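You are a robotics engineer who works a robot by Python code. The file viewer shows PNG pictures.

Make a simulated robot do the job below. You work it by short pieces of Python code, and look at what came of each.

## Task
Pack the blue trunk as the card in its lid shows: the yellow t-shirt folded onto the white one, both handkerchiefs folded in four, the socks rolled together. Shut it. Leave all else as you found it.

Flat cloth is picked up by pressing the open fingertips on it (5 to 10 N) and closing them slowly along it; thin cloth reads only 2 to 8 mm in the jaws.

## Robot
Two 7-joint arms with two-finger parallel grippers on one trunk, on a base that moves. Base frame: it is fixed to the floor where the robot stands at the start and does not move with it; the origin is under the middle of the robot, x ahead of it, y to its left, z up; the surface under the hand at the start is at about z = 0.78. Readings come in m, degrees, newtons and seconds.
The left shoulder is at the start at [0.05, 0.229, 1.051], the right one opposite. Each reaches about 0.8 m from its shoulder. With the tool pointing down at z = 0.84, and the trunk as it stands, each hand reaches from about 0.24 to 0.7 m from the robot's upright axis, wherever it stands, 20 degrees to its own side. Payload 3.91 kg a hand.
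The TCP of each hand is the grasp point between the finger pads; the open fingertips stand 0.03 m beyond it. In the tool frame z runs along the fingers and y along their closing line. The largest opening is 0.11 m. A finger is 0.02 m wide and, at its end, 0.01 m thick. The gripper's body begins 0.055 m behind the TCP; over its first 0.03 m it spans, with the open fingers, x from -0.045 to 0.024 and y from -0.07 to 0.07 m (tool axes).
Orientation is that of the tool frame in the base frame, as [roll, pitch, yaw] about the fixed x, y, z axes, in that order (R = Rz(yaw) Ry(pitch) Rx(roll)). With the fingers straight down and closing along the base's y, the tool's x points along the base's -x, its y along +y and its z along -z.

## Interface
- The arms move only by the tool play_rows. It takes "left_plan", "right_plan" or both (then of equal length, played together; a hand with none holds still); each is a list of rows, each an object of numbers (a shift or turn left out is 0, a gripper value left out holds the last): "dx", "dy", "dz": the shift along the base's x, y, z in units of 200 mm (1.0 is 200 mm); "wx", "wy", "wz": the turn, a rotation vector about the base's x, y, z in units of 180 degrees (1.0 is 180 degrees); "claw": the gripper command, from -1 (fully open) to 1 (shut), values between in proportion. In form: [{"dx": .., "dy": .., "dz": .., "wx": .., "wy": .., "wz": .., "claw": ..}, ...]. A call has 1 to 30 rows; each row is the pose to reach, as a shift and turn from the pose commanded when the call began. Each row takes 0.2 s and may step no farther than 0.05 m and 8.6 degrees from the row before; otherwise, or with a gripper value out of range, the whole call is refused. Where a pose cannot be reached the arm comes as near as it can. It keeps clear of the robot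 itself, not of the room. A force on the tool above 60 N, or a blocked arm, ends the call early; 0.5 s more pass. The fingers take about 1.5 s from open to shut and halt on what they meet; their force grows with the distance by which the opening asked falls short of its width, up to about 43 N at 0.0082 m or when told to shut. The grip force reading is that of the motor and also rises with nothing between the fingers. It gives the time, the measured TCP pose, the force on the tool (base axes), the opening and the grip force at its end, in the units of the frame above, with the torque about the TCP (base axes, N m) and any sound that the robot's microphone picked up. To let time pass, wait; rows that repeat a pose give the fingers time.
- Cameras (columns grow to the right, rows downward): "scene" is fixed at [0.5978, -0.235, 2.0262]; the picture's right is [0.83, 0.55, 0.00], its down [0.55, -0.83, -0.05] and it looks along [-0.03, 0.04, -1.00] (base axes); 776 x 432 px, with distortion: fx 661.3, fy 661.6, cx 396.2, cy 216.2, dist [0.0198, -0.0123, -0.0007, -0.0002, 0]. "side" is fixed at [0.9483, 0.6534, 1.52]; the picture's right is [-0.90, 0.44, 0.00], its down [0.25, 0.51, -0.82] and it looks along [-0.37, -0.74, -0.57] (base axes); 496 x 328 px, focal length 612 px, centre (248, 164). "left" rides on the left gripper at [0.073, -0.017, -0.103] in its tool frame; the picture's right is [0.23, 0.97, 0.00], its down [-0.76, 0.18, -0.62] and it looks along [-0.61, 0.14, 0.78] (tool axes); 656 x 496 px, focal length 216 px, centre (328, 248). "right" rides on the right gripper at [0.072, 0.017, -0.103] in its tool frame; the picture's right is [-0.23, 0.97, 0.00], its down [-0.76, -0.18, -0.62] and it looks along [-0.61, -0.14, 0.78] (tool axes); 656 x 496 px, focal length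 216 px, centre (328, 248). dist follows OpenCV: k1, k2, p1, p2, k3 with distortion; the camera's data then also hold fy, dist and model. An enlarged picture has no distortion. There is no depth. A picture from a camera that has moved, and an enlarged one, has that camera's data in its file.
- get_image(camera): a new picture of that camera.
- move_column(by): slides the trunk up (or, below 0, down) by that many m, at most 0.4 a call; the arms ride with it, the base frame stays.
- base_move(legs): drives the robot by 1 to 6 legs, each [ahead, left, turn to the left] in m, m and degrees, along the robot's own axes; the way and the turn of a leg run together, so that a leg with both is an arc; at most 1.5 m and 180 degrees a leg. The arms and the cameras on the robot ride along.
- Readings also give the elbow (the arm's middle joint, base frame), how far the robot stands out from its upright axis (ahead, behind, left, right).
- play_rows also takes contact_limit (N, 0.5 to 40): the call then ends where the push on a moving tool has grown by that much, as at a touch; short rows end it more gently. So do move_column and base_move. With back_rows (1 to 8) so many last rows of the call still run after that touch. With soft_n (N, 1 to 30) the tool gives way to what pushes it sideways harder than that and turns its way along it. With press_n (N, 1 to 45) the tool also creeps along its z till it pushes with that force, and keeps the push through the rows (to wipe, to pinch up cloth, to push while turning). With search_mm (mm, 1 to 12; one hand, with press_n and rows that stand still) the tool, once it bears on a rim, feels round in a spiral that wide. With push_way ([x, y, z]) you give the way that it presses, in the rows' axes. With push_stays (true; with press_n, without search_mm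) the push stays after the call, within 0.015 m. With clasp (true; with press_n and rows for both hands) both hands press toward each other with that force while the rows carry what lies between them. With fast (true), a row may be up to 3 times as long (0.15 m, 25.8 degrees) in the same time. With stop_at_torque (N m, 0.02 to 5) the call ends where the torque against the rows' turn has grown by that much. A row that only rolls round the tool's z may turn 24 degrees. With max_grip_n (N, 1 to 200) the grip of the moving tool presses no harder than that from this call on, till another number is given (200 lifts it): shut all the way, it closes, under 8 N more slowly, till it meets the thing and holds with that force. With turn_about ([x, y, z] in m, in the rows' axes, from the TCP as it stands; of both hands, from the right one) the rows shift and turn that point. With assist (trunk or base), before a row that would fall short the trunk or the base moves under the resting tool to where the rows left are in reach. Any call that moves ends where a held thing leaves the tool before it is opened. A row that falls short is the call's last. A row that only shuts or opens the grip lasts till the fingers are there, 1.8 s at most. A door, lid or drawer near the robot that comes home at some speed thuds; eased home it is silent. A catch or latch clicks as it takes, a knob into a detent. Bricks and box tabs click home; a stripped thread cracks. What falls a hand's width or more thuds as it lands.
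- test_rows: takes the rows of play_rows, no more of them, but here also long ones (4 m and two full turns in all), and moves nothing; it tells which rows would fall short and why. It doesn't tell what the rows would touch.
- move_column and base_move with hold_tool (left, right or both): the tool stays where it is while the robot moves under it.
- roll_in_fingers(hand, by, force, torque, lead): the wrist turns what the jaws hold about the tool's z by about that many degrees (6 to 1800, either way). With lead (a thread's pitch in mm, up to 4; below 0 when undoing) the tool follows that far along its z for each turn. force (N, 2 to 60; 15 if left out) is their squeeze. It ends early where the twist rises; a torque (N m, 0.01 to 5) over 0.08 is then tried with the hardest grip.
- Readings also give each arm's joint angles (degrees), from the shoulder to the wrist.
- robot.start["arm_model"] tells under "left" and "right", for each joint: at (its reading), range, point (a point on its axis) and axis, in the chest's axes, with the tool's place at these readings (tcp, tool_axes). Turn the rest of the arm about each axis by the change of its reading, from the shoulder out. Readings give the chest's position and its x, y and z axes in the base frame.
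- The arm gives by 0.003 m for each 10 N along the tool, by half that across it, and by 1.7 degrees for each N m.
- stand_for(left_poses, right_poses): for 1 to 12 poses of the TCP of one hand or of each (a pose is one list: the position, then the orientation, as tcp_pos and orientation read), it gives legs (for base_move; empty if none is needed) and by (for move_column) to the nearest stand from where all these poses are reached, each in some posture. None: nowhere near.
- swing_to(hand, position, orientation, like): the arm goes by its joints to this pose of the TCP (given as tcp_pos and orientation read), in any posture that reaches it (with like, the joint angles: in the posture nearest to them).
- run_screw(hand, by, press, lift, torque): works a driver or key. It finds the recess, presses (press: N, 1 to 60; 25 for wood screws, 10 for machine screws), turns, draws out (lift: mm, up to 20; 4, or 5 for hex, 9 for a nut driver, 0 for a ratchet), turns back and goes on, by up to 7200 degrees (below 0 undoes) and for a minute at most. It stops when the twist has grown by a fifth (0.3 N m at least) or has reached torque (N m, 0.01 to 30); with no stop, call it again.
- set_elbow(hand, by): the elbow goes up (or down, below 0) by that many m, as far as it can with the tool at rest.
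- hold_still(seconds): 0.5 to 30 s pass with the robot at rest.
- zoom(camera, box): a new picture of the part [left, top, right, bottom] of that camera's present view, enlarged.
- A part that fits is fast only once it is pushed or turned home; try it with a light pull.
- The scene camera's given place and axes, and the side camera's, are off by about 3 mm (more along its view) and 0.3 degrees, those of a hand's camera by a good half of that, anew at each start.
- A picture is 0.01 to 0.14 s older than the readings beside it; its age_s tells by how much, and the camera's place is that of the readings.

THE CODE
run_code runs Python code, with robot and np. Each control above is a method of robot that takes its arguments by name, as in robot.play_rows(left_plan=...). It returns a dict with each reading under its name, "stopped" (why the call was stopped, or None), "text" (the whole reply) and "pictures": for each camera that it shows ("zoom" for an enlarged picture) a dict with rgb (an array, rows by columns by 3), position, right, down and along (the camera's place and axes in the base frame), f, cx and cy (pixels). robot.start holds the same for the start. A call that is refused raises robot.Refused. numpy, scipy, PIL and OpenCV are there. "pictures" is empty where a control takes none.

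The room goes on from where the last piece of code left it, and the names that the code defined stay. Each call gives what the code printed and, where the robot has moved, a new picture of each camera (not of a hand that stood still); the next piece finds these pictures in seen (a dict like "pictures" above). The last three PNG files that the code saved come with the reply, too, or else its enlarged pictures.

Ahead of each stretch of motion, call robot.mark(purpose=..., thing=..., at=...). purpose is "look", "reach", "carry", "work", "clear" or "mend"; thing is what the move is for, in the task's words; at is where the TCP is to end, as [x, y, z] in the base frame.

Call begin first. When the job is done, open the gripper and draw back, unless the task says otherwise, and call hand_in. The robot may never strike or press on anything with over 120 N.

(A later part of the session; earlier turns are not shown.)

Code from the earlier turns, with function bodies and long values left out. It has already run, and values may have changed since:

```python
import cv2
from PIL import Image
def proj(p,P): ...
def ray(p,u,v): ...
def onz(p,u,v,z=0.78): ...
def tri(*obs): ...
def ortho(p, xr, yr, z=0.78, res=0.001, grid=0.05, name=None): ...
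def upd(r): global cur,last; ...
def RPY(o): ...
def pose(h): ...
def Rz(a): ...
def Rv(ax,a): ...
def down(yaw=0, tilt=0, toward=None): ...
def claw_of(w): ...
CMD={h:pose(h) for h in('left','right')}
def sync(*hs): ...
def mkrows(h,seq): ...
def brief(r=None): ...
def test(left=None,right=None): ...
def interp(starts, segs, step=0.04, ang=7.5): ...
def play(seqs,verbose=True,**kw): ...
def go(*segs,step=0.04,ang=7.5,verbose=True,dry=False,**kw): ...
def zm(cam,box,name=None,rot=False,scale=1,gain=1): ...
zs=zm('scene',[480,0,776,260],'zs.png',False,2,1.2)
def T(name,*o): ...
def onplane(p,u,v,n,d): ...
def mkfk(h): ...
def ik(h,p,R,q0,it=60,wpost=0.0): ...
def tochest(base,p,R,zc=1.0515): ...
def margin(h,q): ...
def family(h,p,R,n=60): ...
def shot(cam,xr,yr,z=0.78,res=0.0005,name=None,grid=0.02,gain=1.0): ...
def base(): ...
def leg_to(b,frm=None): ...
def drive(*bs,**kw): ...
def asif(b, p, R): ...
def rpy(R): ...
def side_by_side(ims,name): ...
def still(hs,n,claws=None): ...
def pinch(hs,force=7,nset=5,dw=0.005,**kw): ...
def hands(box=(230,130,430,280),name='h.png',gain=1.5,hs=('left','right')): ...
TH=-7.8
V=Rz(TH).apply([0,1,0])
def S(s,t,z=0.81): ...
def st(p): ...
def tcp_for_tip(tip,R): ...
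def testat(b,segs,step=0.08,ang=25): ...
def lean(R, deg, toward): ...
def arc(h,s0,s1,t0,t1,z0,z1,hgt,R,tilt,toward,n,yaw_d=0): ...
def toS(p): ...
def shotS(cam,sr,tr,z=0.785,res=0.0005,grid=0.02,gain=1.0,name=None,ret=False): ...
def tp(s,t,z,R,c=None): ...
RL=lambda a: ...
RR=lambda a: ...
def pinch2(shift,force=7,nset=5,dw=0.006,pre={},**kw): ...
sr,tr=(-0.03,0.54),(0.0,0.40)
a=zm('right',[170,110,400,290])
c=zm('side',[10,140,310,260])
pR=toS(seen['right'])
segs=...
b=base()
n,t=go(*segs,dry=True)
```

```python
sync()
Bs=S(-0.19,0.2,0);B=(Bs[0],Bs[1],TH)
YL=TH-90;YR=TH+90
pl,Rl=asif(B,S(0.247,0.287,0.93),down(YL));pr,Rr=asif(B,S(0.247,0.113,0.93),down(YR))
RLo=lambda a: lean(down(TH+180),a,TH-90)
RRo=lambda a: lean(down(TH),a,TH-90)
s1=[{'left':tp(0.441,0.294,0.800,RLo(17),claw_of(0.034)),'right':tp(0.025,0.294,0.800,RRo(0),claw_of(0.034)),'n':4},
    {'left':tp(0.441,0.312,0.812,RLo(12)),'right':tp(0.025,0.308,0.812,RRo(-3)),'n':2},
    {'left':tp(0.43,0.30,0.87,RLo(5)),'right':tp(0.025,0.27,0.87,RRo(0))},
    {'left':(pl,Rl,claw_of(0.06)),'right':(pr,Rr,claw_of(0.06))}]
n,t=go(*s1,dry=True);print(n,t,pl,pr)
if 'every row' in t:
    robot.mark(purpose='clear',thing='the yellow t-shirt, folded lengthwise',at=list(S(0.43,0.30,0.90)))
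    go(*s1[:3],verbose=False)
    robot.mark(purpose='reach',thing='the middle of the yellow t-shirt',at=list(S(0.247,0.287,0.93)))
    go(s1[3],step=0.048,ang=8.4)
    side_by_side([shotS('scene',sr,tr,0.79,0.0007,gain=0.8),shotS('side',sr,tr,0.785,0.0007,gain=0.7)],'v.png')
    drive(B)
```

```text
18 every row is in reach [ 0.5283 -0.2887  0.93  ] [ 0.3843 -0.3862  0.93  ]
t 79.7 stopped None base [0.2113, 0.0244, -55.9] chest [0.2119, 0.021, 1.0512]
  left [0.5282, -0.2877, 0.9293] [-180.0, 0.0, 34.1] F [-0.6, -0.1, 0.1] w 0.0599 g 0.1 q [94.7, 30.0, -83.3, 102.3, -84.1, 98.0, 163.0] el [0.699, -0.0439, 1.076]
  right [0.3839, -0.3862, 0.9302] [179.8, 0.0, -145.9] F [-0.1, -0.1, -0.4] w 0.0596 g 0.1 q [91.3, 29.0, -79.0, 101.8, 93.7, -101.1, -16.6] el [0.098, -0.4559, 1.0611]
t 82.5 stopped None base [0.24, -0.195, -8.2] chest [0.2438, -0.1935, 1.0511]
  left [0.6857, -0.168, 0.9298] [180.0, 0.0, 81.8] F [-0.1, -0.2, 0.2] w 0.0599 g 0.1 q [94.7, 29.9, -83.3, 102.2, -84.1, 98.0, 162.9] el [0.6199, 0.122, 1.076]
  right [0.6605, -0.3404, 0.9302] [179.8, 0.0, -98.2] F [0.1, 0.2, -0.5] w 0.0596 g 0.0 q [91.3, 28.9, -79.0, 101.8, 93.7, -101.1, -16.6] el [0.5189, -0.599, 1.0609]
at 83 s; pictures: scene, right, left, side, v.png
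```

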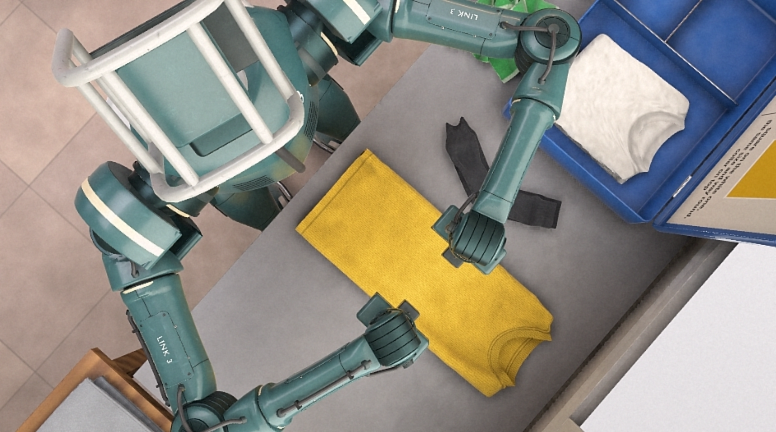

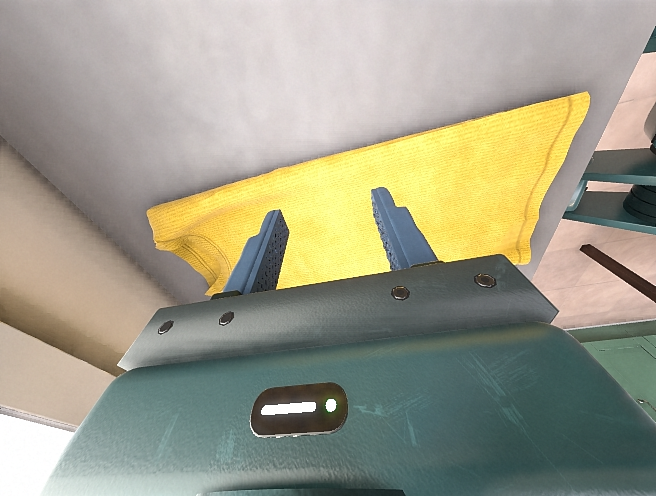

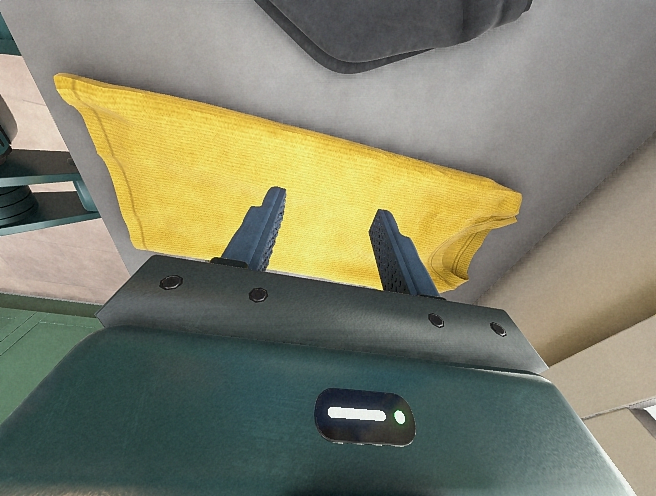

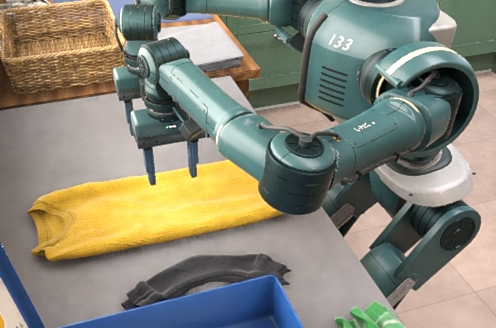

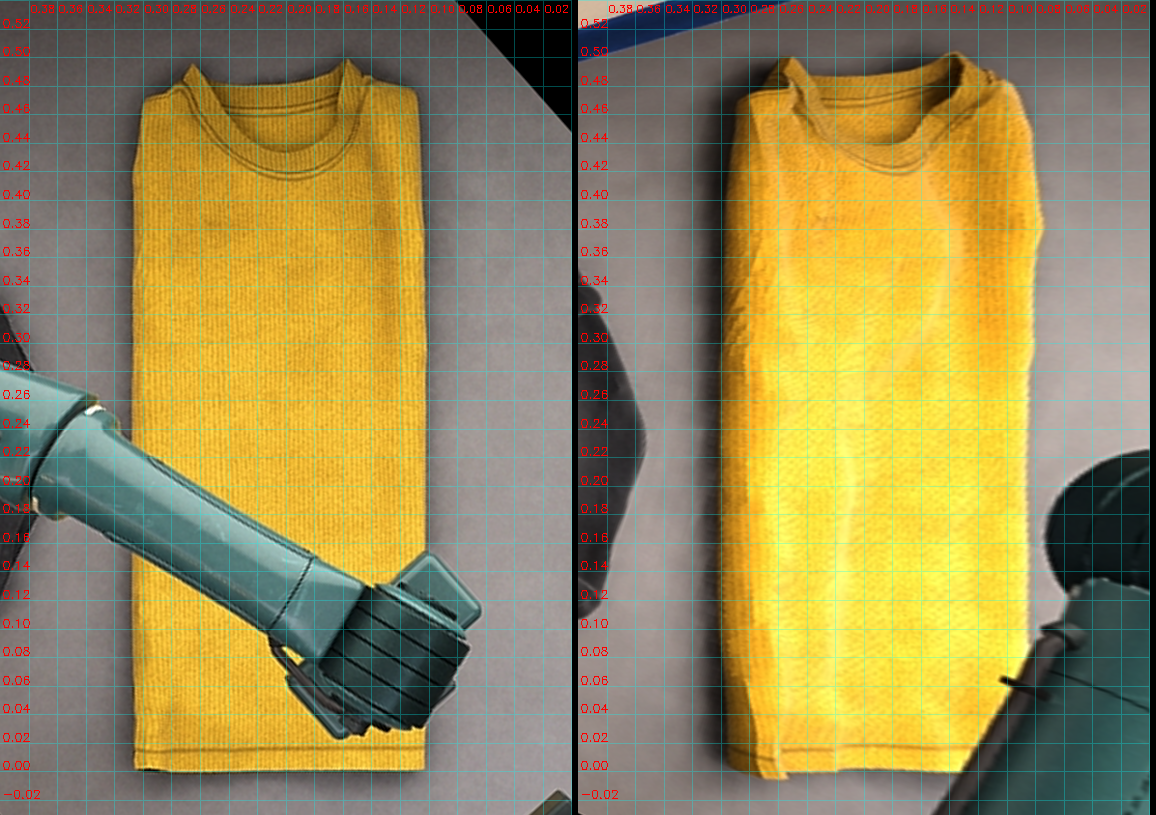

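```python
sr,tr=(-0.03,0.54),(0.05,0.37)
side_by_side([shotS('left',sr,tr,0.787,0.0007,gain=0.9),shotS('right',sr,tr,0.787,0.0007,gain=0.8)],'v.png')
print(onz(seen['left'],285,125,0.787),st(onz(seen['left'],285,125,0.787)),st(onz(seen['right'],340,153,0.787)))
```

```text
[ 0.64   -0.1359  0.787 ] [0.1947 0.3064] [0.2268 0.1002]
at 83 s; pictures: v.png
```

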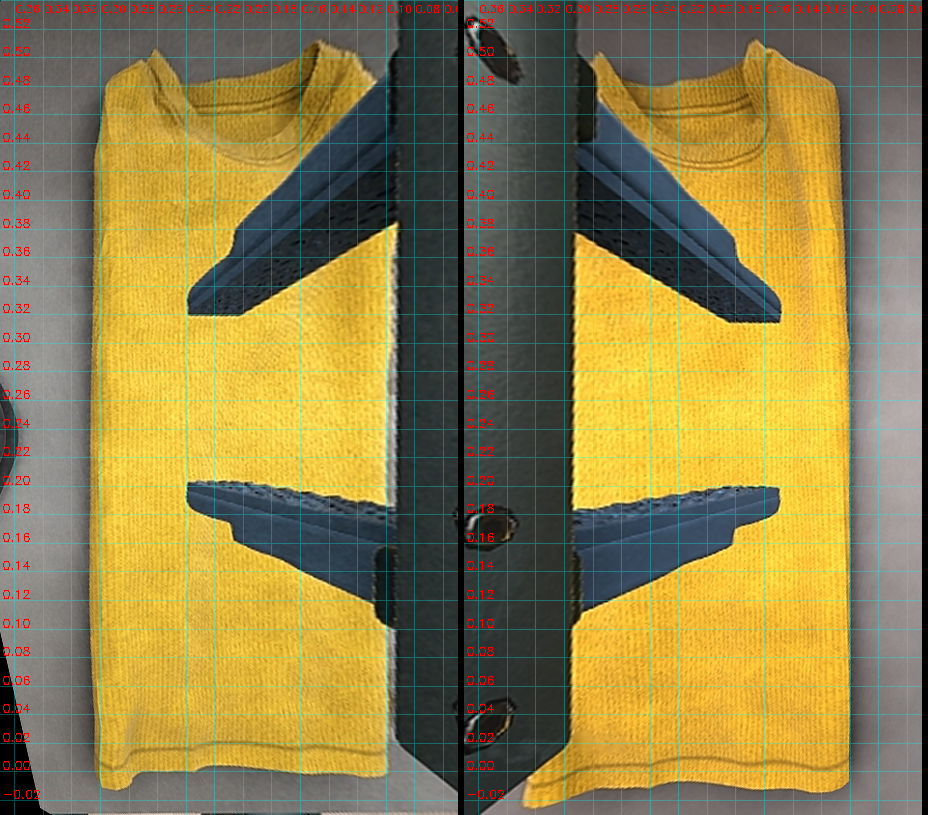

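```python
sync()
robot.mark(purpose='reach',thing='the middle of the yellow t-shirt',at=list(S(0.245,0.289,0.81)))
go({'left':(S(0.245,0.289,0.845),down(YL)),'right':(S(0.245,0.117,0.85),down(YR))},{'left':(S(0.245,0.289,0.818),),'right':(S(0.245,0.117,0.823),),'n':2},verbose=False)
r=pinch2({'left':[0,0,0],'right':[0,0,0]},9,nset=7,dw=0.005)
hands((200,110,460,290))
c=zm('side',[40,150,280,280],'sd.png',scale=2.5,gain=0.8)
```

```text
t 94.5 stopped None base [0.2401, -0.1952, -8.2] chest [0.2429, -0.1939, 1.0511]
  left [0.6869, -0.1601, 0.8105] [179.5, 0.0, 82.4] F [0.0, -0.3, 10.2] w 0.0084 g 15.3 q [82.8, 31.8, -90.5, 103.7, -97.4, 87.2, 162.7] el [0.616, 0.132, 1.0169]
  right [0.6647, -0.3303, 0.8169] [-179.6, 0.3, -97.8] F [1.2, -0.1, 7.9] w 0.0076 g 12.9 q [79.7, 28.0, -85.5, 101.4, 80.8, -91.0, -17.4] el [0.5179, -0.5941, 1.0019]
at 95 s; pictures: scene, right, left, side, h.png, sd.png
```

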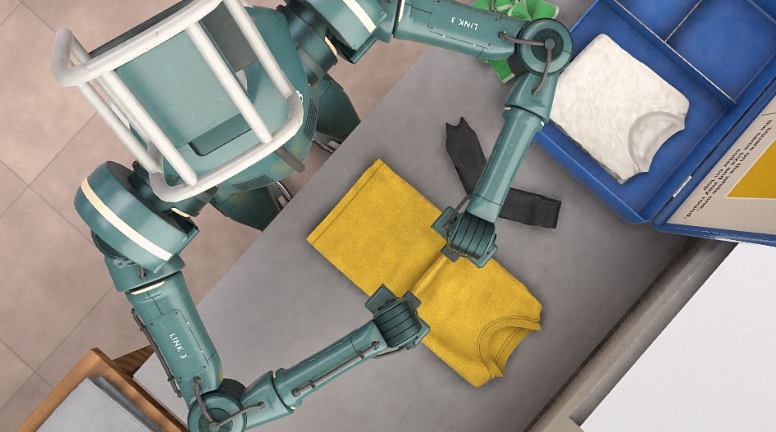

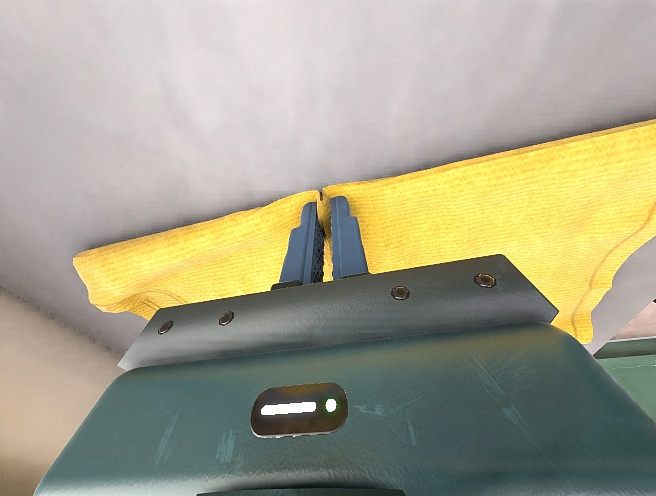

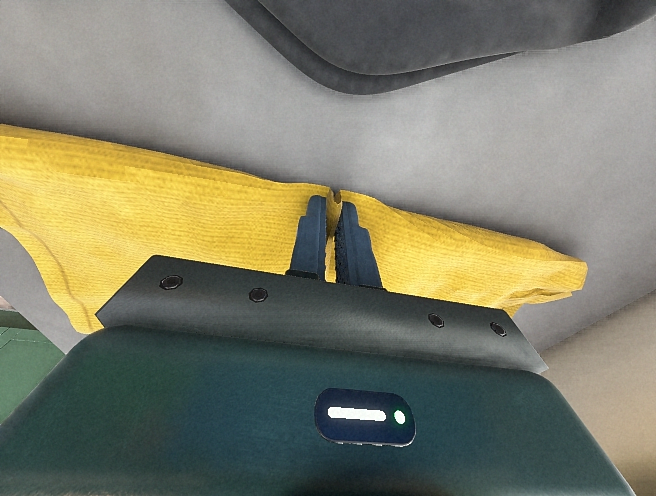

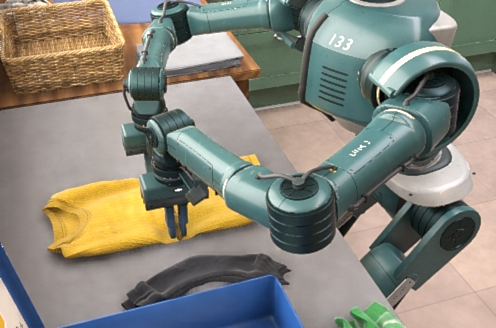

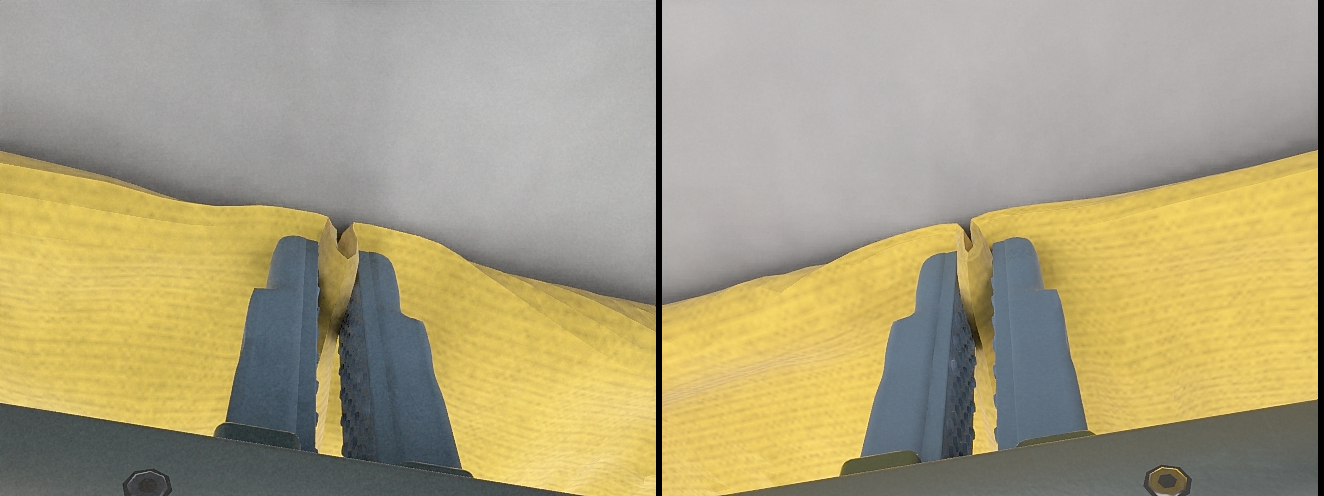

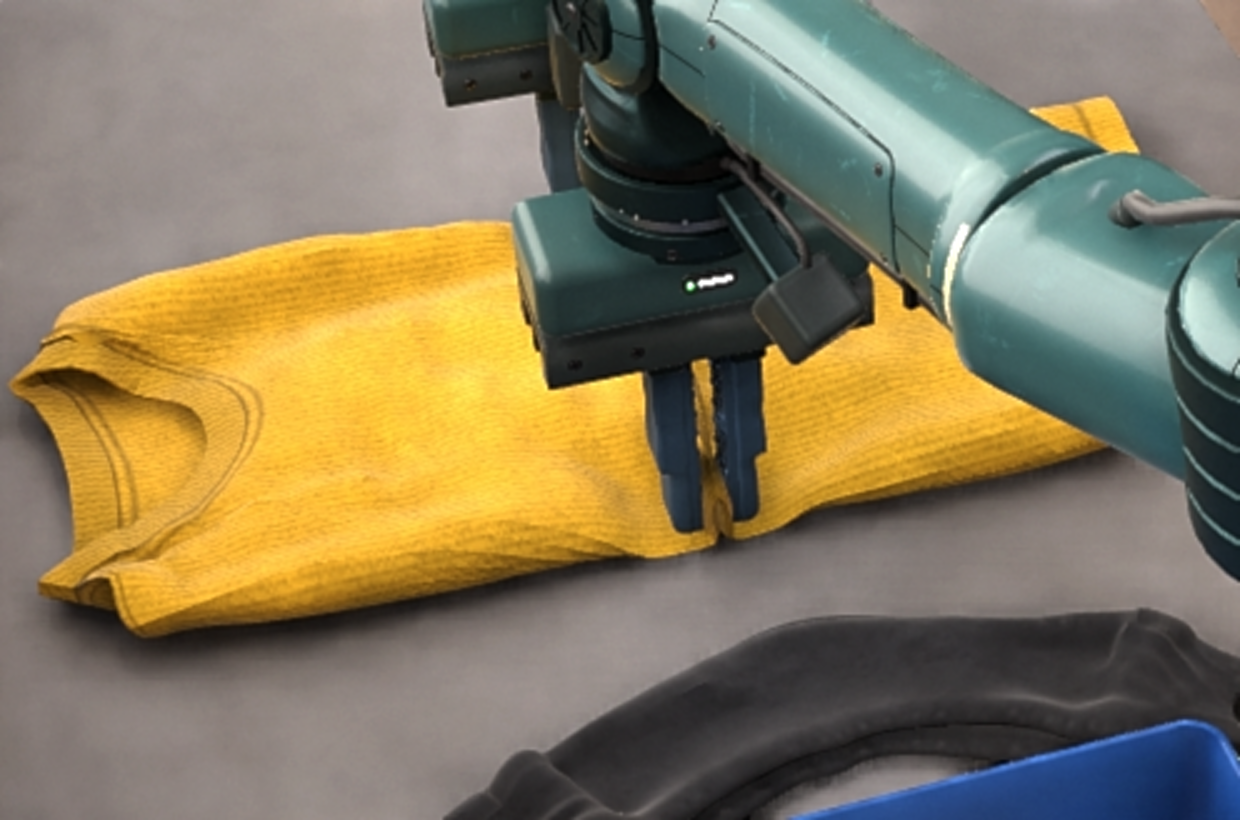

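```python
brief()
robot.mark(purpose='work',thing='fold the yellow t-shirt in half by lifting its middle',at=list(S(0.245,0.289,0.97)))
pl,pr=CMD['left'][0].copy(),CMD['right'][0].copy()
go({'left':(pl+[0,0,0.004],down(YL)),'right':(pr+[0,0,0.004],down(YR)),'n':3},{'left':(S(0.245,0.290,0.96),),'right':(S(0.245,0.116,0.966),)},step=0.02)
hands((130,60,530,330))
c=zm('side',[20,100,300,280],'sd.png',scale=2.5,gain=0.8)
```

```text
t 94.5 stopped None base [0.2401, -0.1952, -8.2] chest [0.2429, -0.1939, 1.0511]
  left [0.6869, -0.1601, 0.8105] [179.5, 0.0, 82.4] F [0.0, -0.3, 10.2] w 0.0084 g 15.3 q [82.8, 31.8, -90.5, 103.7, -97.4, 87.2, 162.7] el [0.616, 0.132, 1.0169]
  right [0.6647, -0.3303, 0.8169] [-179.6, 0.3, -97.8] F [1.2, -0.1, 7.9] w 0.0076 g 12.9 q [79.7, 28.0, -85.5, 101.4, 80.8, -91.0, -17.4] el [0.5179, -0.5941, 1.0019]
t 97.2 stopped None base [0.2401, -0.1952, -8.2] chest [0.2439, -0.1938, 1.0518]
  left [0.6873, -0.158, 0.9575] [-179.7, -0.1, 81.9] F [-0.6, -0.5, -0.2] w 0.0084 g 14.9 q [98.1, 31.0, -82.6, 101.3, -80.6, 100.1, 161.7] el [0.6162, 0.128, 1.0929]
  right [0.6626, -0.3315, 0.9627] [179.9, -0.4, -97.7] F [0.1, 0.3, -0.4] w 0.0076 g 13.0 q [96.1, 26.6, -79.2, 99.0, 97.6, -102.9, -16.8] el [0.524, -0.5879, 1.085]
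at 98 s; pictures: scene, right, left, side, h.png, sd.png
```

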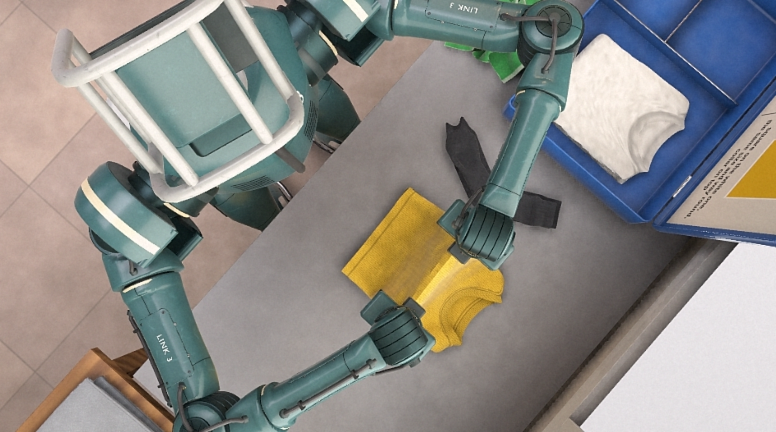

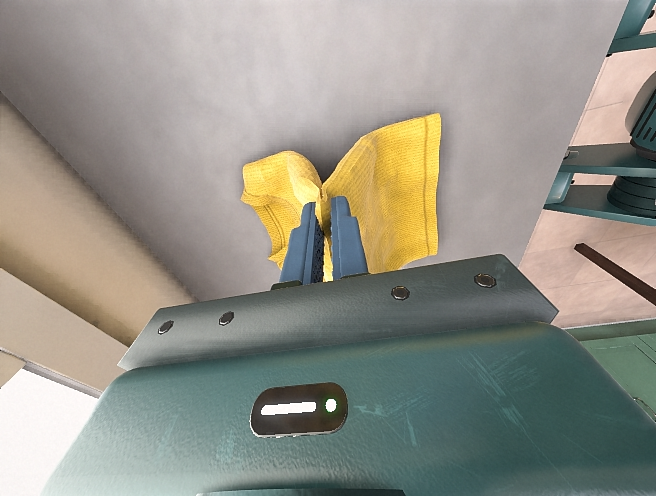

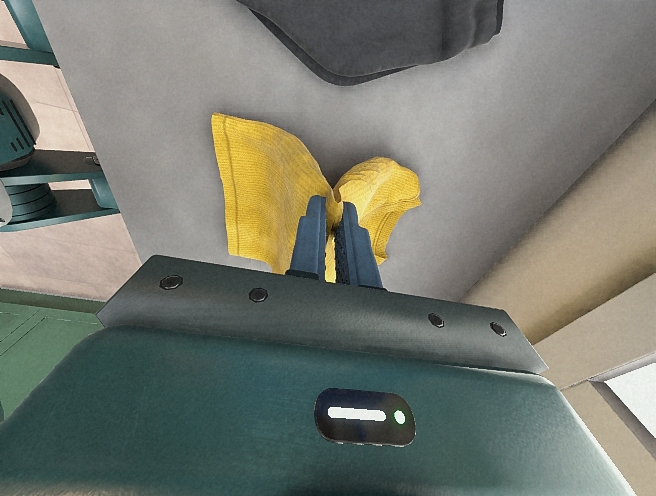

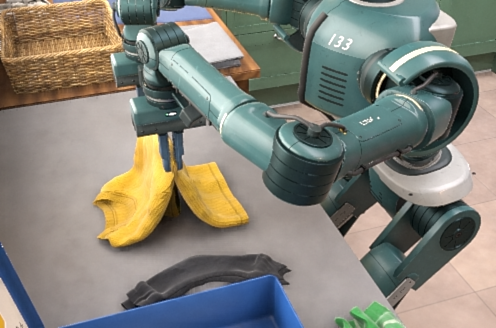

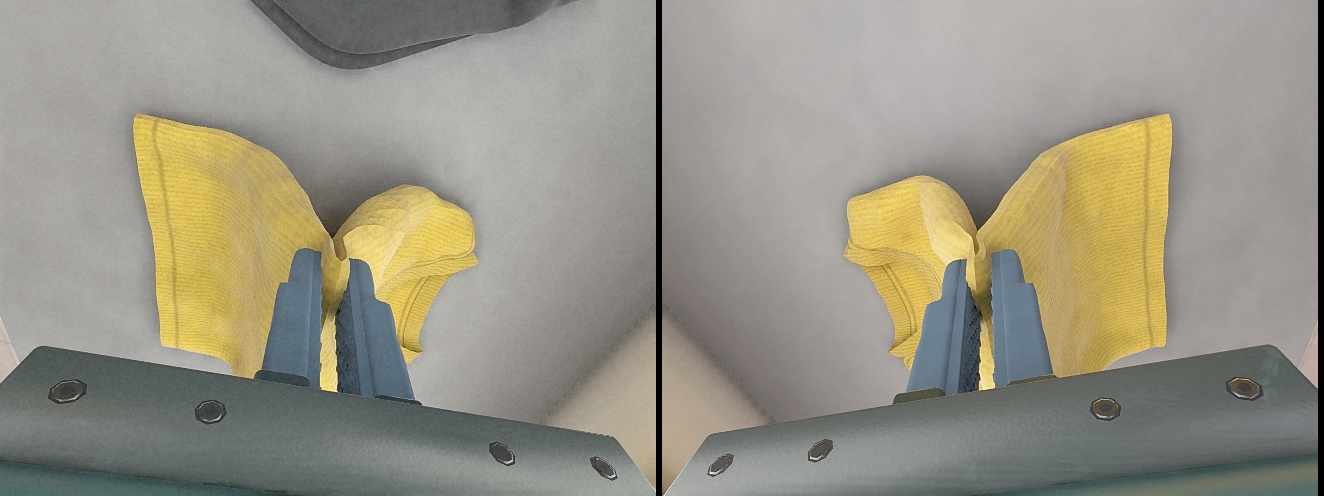

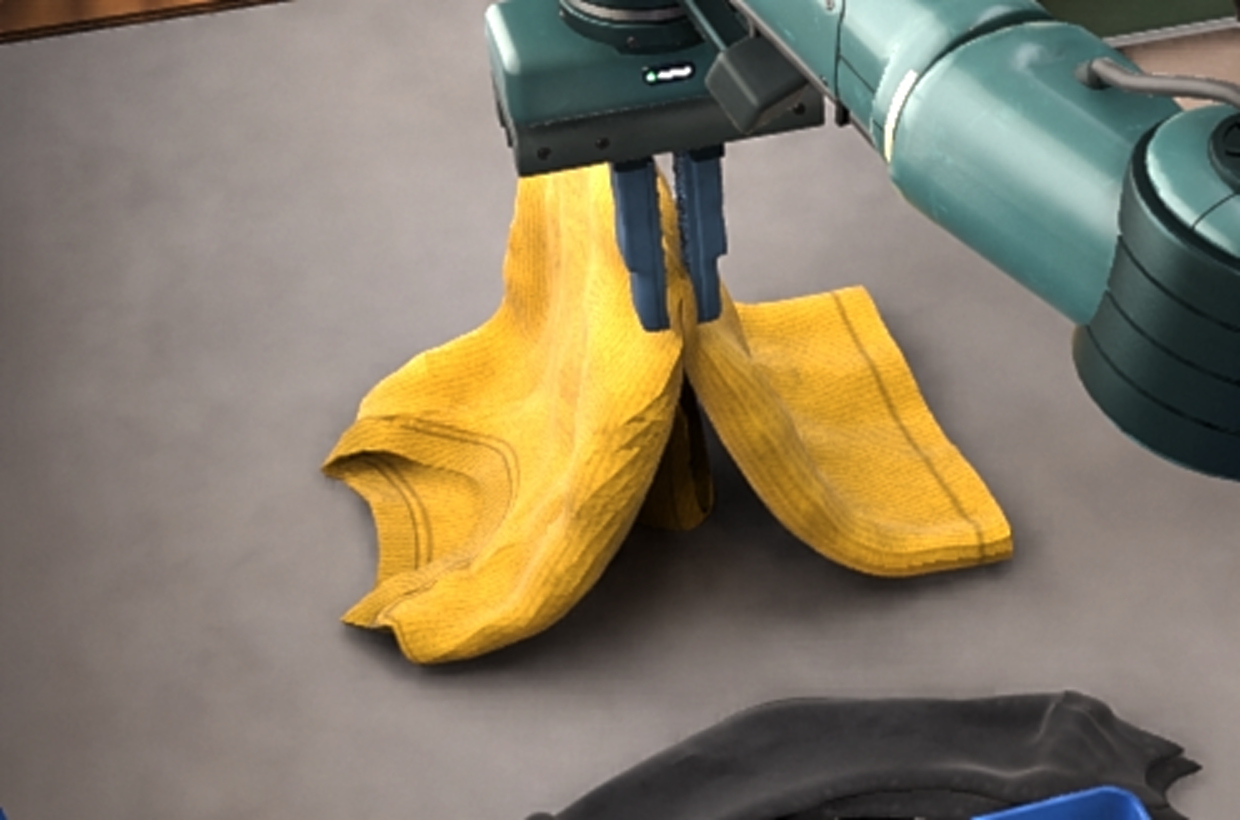

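```python
robot.mark(purpose='carry',thing='the folded yellow t-shirt into the blue trunk',at=list(S(0.245,0.289,1.15)))
r=upd(robot.move_column(by=0.19));sync();brief(r)
hands((200,110,460,290))
c=zm('side',[20,20,300,260],'sd.png',scale=2.5,gain=0.8)
```

```text
t 101.0 stopped the arm was blocked (the scanner: something stands in the trunk's way); the commanded pose is now the measured one base [0.2401, -0.1952, -8.2] chest [0.2437, -0.194, 1.1954]
  left [0.687, -0.158, 1.1016] [-179.7, -0.1, 82.0] F [-0.2, -0.5, -0.3] w 0.0084 g 15.3 q [98.2, 31.1, -82.7, 101.4, -80.5, 100.0, 161.8] el [0.6159, 0.128, 1.2371]
  right [0.6637, -0.3312, 1.1071] [179.9, -0.4, -97.7] F [0.2, 0.1, -0.8] w 0.0076 g 12.6 q [96.4, 26.5, -79.6, 98.7, 97.9, -102.6, -16.9] el [0.524, -0.5878, 1.2312]
at 102 s; pictures: scene, right, left, side, h.png, sd.png
```

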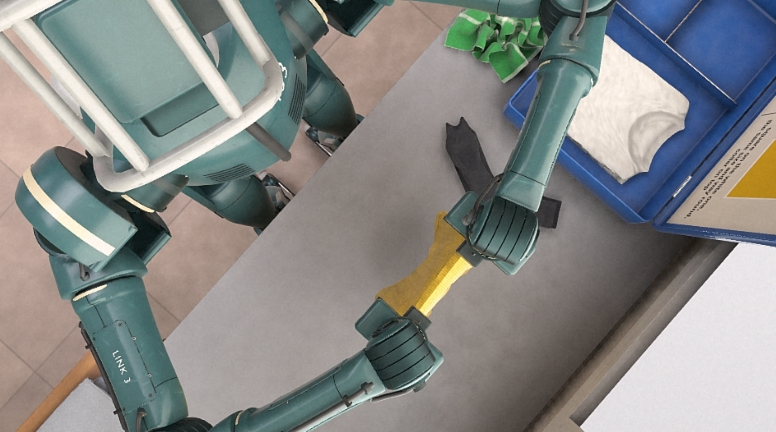

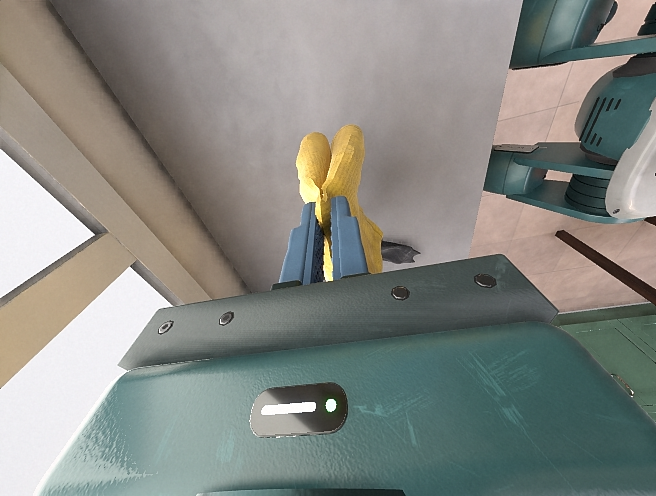

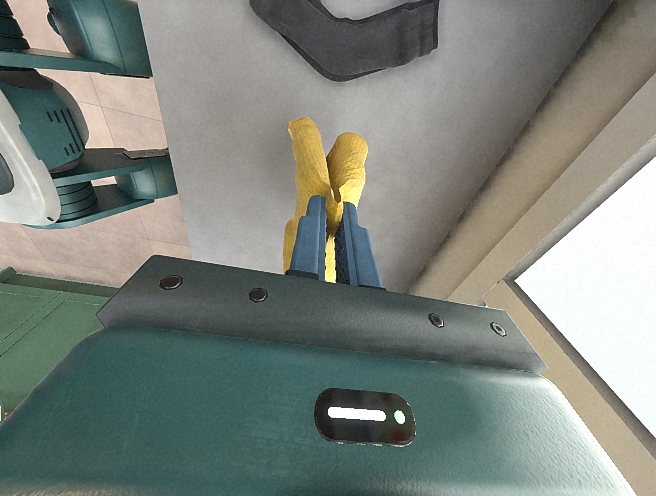

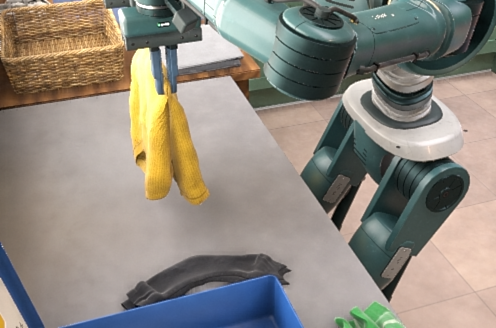

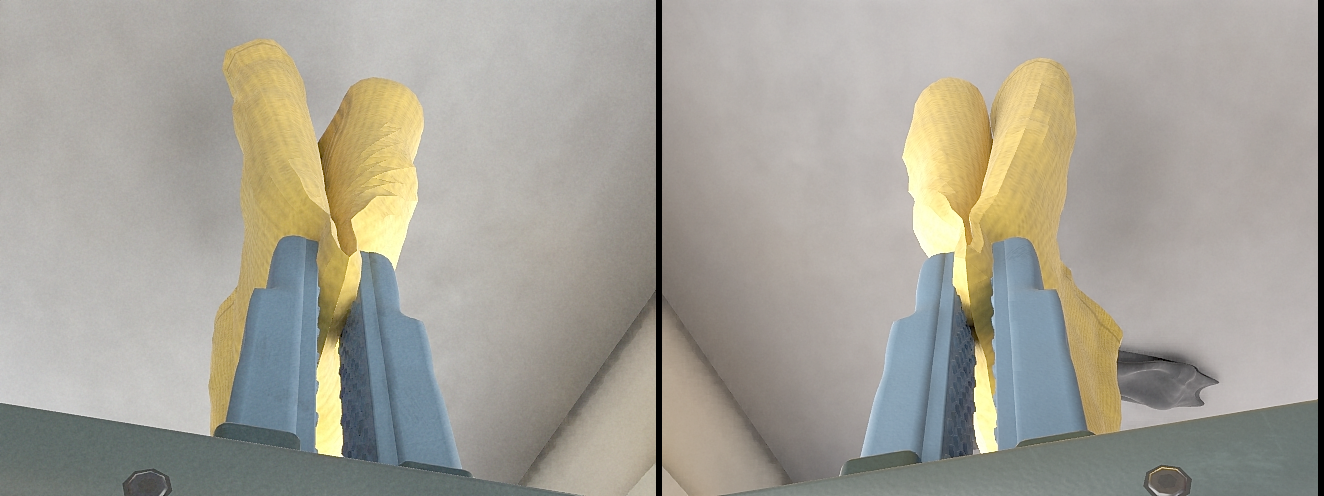

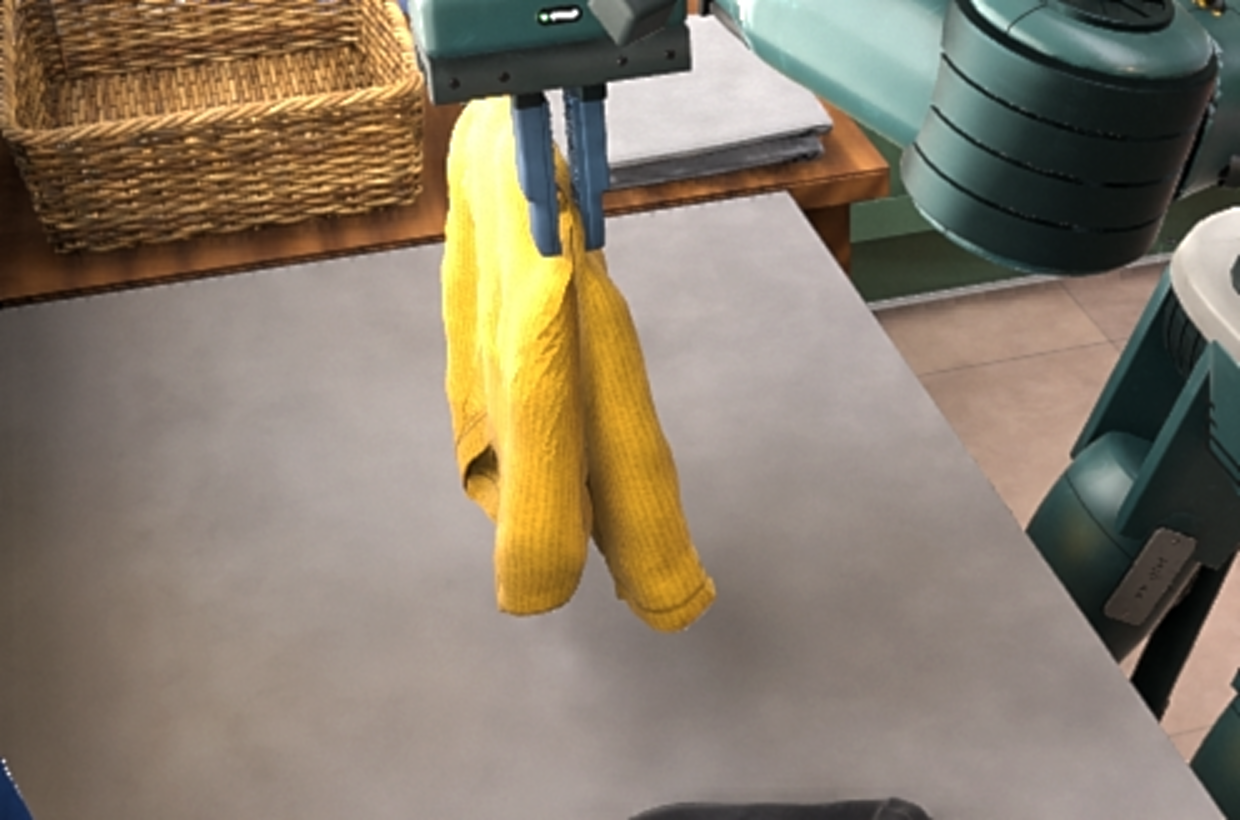

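```python
sync()
segs=[{'left':(S(0.33,0.290,1.15),down(YL)),'right':(S(0.33,0.116,1.155),down(YR)),'n':6}]
n,t=go(*segs,dry=True);print(n,t)
if 'every row' in t:
    robot.mark(purpose='carry',thing='the folded yellow t-shirt into the blue trunk',at=list(S(0.31,0.756,1.15)))
    go(*segs,verbose=False)
    Bs=S(-0.212,0.668,0);drive((Bs[0],Bs[1],TH))
    print(st(pose('left')[0]),st(pose('right')[0]))
    sr,tr=(0.10,0.54),(0.48,0.88)
    side_by_side([shotS('left',sr,tr,0.795,0.0007),shotS('right',sr,tr,0.795,0.0007)],'v.png')
    Image.fromarray(np.hstack([ortho(toS(zs),(0.10,0.54),(0.48,1.02),0.868,0.0007,0.02),ortho(toS(zs),(0.10,0.54),(0.48,1.02),0.795,0.0007,0.02)])).save('rim.png')
```

```text
6 every row is in reach
t 107.9 stopped None base [0.2889, 0.2747, -7.5] chest [0.2887, 0.2757, 1.1959]
  left [0.8166, 0.3062, 1.15] [-179.6, 0.1, 82.7] F [-0.1, -1.0, -0.2] w 0.0084 g 15.2 q [104.4, 21.8, -85.8, 74.6, -78.9, 102.7, 144.8] el [0.663, 0.5549, 1.2711]
  right [0.7941, 0.1333, 1.1549] [-180.0, 0.1, -96.9] F [0.0, 0.4, -0.6] w 0.0076 g 13.0 q [102.9, 17.9, -82.2, 72.3, 98.4, -104.8, -34.2] el [0.589, -0.0711, 1.2661]
[0.3097 0.7683] [0.3109 0.594 ]
at 108 s; pictures: scene, right, left, side, v.png, rim.png
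```

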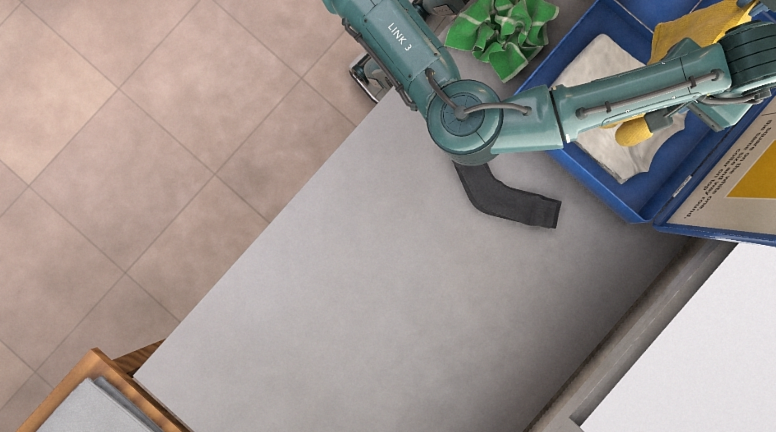

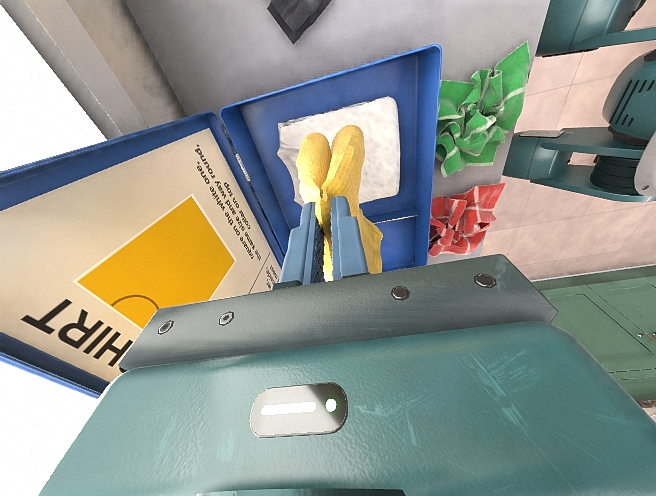

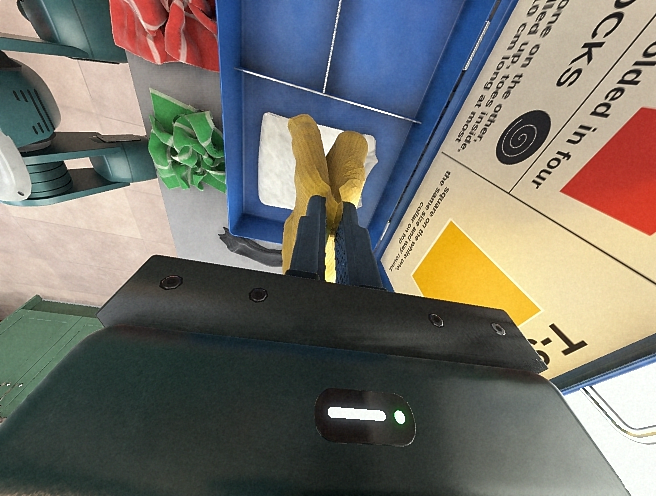

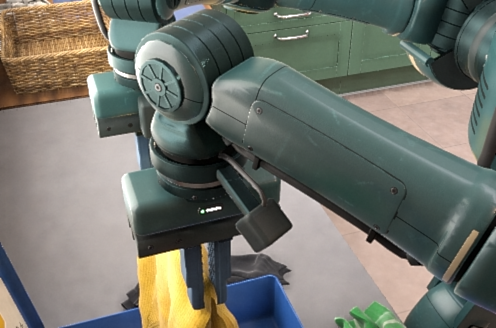

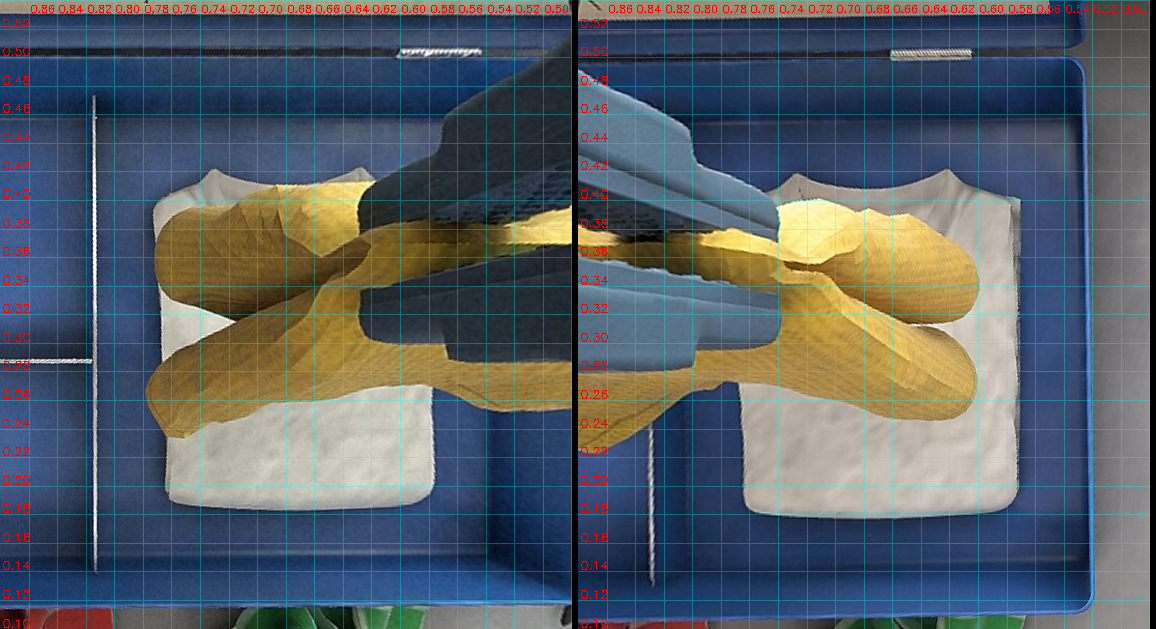

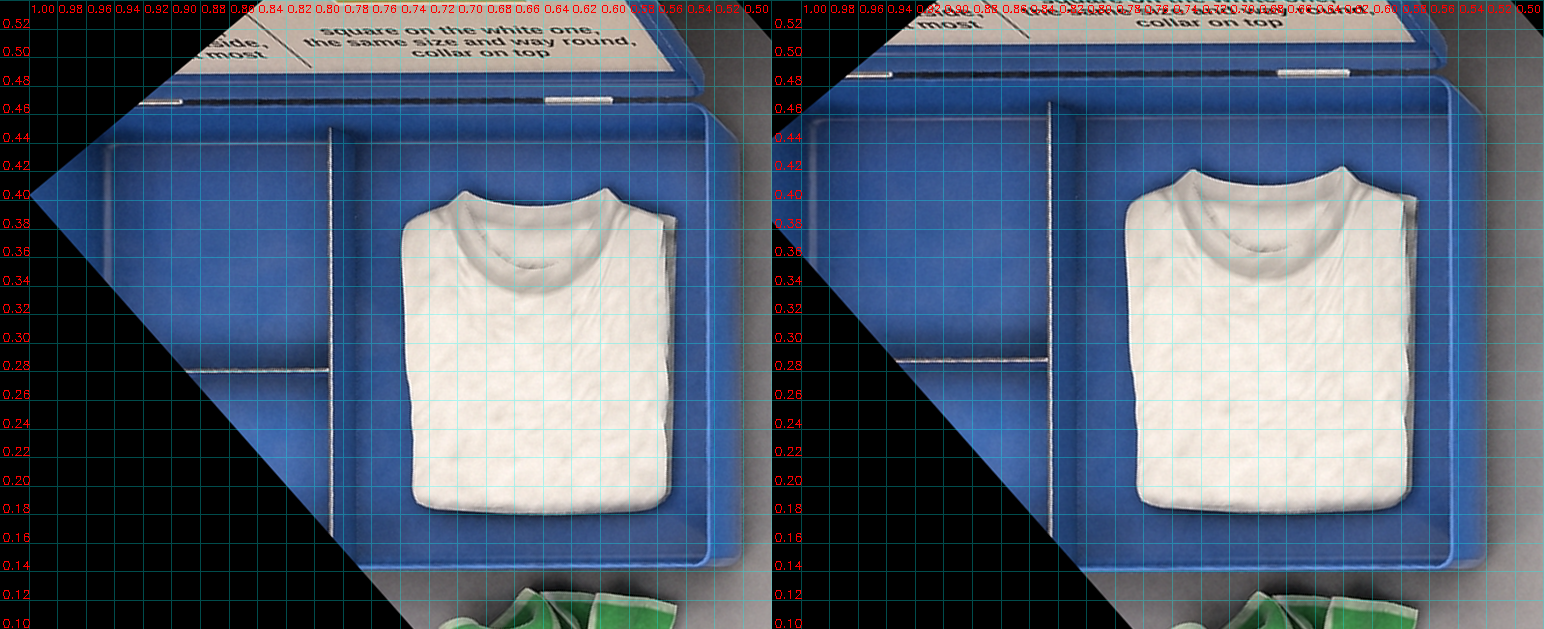

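```python
sync()
def both(s,z,tilt,tl=0.751,tr_=0.577,c=None,n=1):
    return {'left':tp(s,tl,z-0.003,lean(down(YL),tilt,TH),c),'right':tp(s,tr_,z+0.003,lean(down(YR),tilt,TH),c),'n':n}
segs=[both(0.35,1.055,15,n=5),both(0.435,1.045,28,n=6)]
n,t=go(*segs,dry=True);print(n,t)
if 'every row' in t:
    robot.mark(purpose='carry',thing='the folded yellow t-shirt onto the white one',at=list(S(0.20,0.751,0.85)))
    go(*segs)
    hands((180,40,480,290),gain=1.2)
```

```text
11 every row is in reach
t 111.0 stopped None base [0.2889, 0.2749, -7.4] chest [0.2886, 0.2762, 1.1967]
  left [0.924, 0.2743, 1.0683] [151.9, 0.0, 82.0] F [-0.3, -0.7, -0.2] w 0.0081 g 13.7 q [96.4, 19.1, -92.9, 73.0, -107.1, 74.5, 146.3] el [0.6741, 0.54, 1.2291]
  right [0.9006, 0.1024, 1.0745] [-152.0, 0.0, -98.0] F [-0.6, 0.3, -0.6] w 0.0073 g 12.5 q [94.9, 20.8, -89.3, 74.0, 70.9, -77.3, -34.3] el [0.59, -0.0861, 1.222]
at 111 s; pictures: scene, right, left, side, h.png
```

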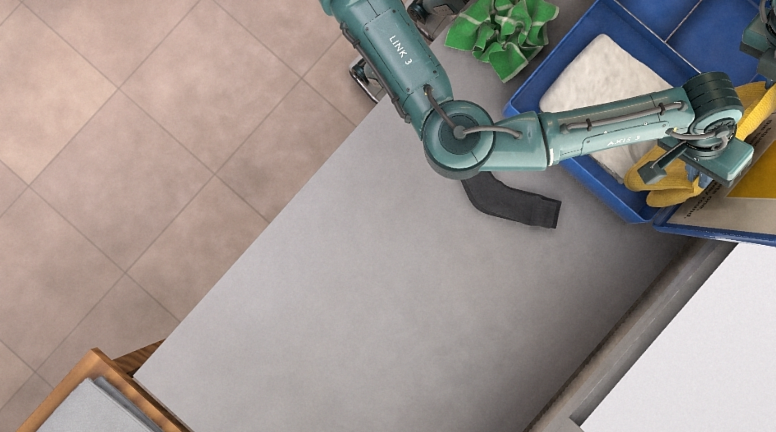

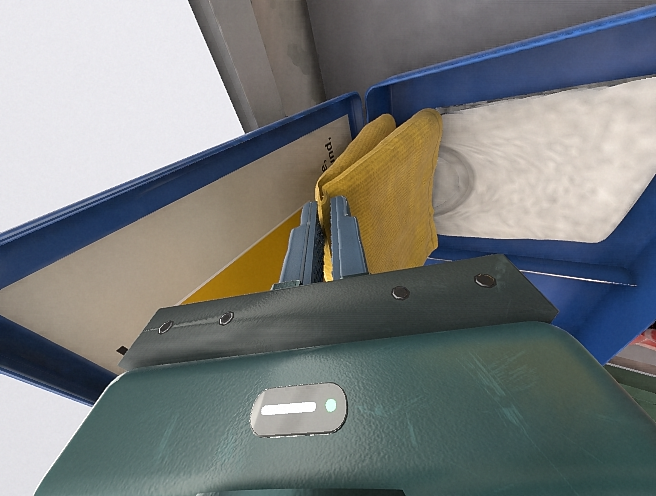

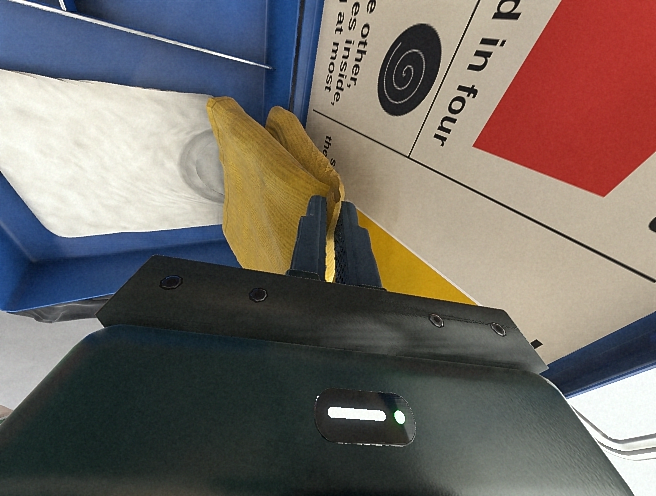

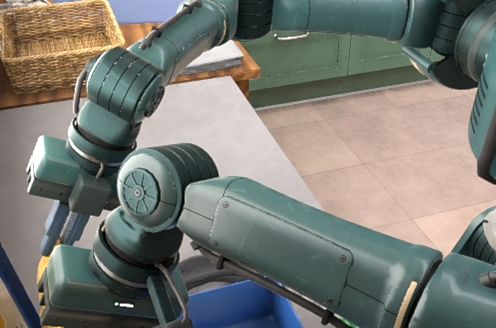

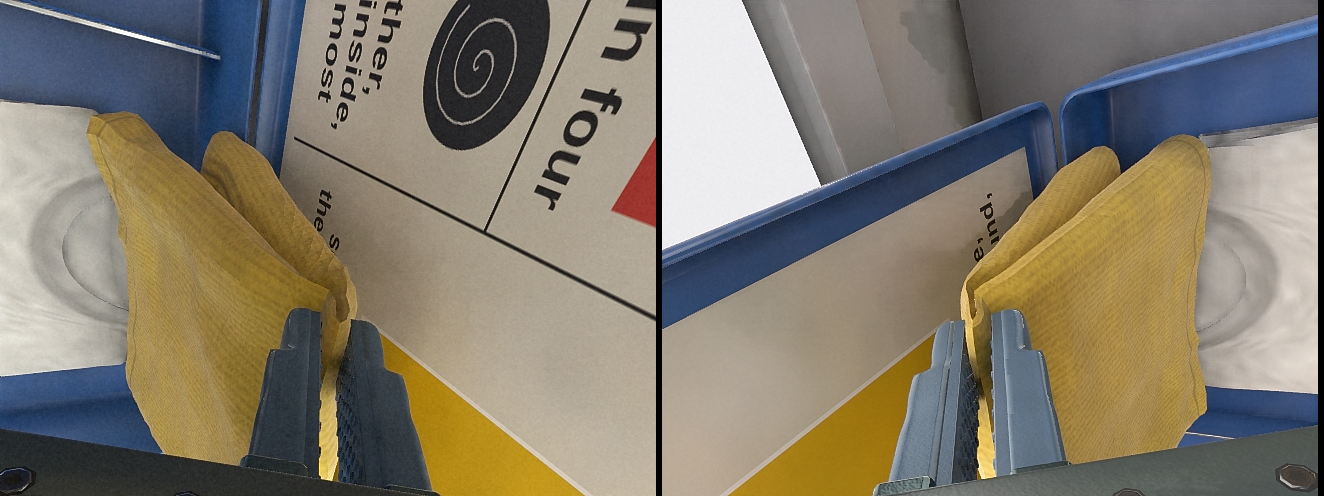

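```python
a=toS(zm('left',[170,70,330,270]));b=toS(zm('right',[340,85,480,275]))
side_by_side([a['rgb'],b['rgb']],'h.png')
sc=toS(zm('scene',[600,60,776,230],'sc.png',scale=1.5))
```

```text
at 112 s; pictures: h.png, sc.png
```

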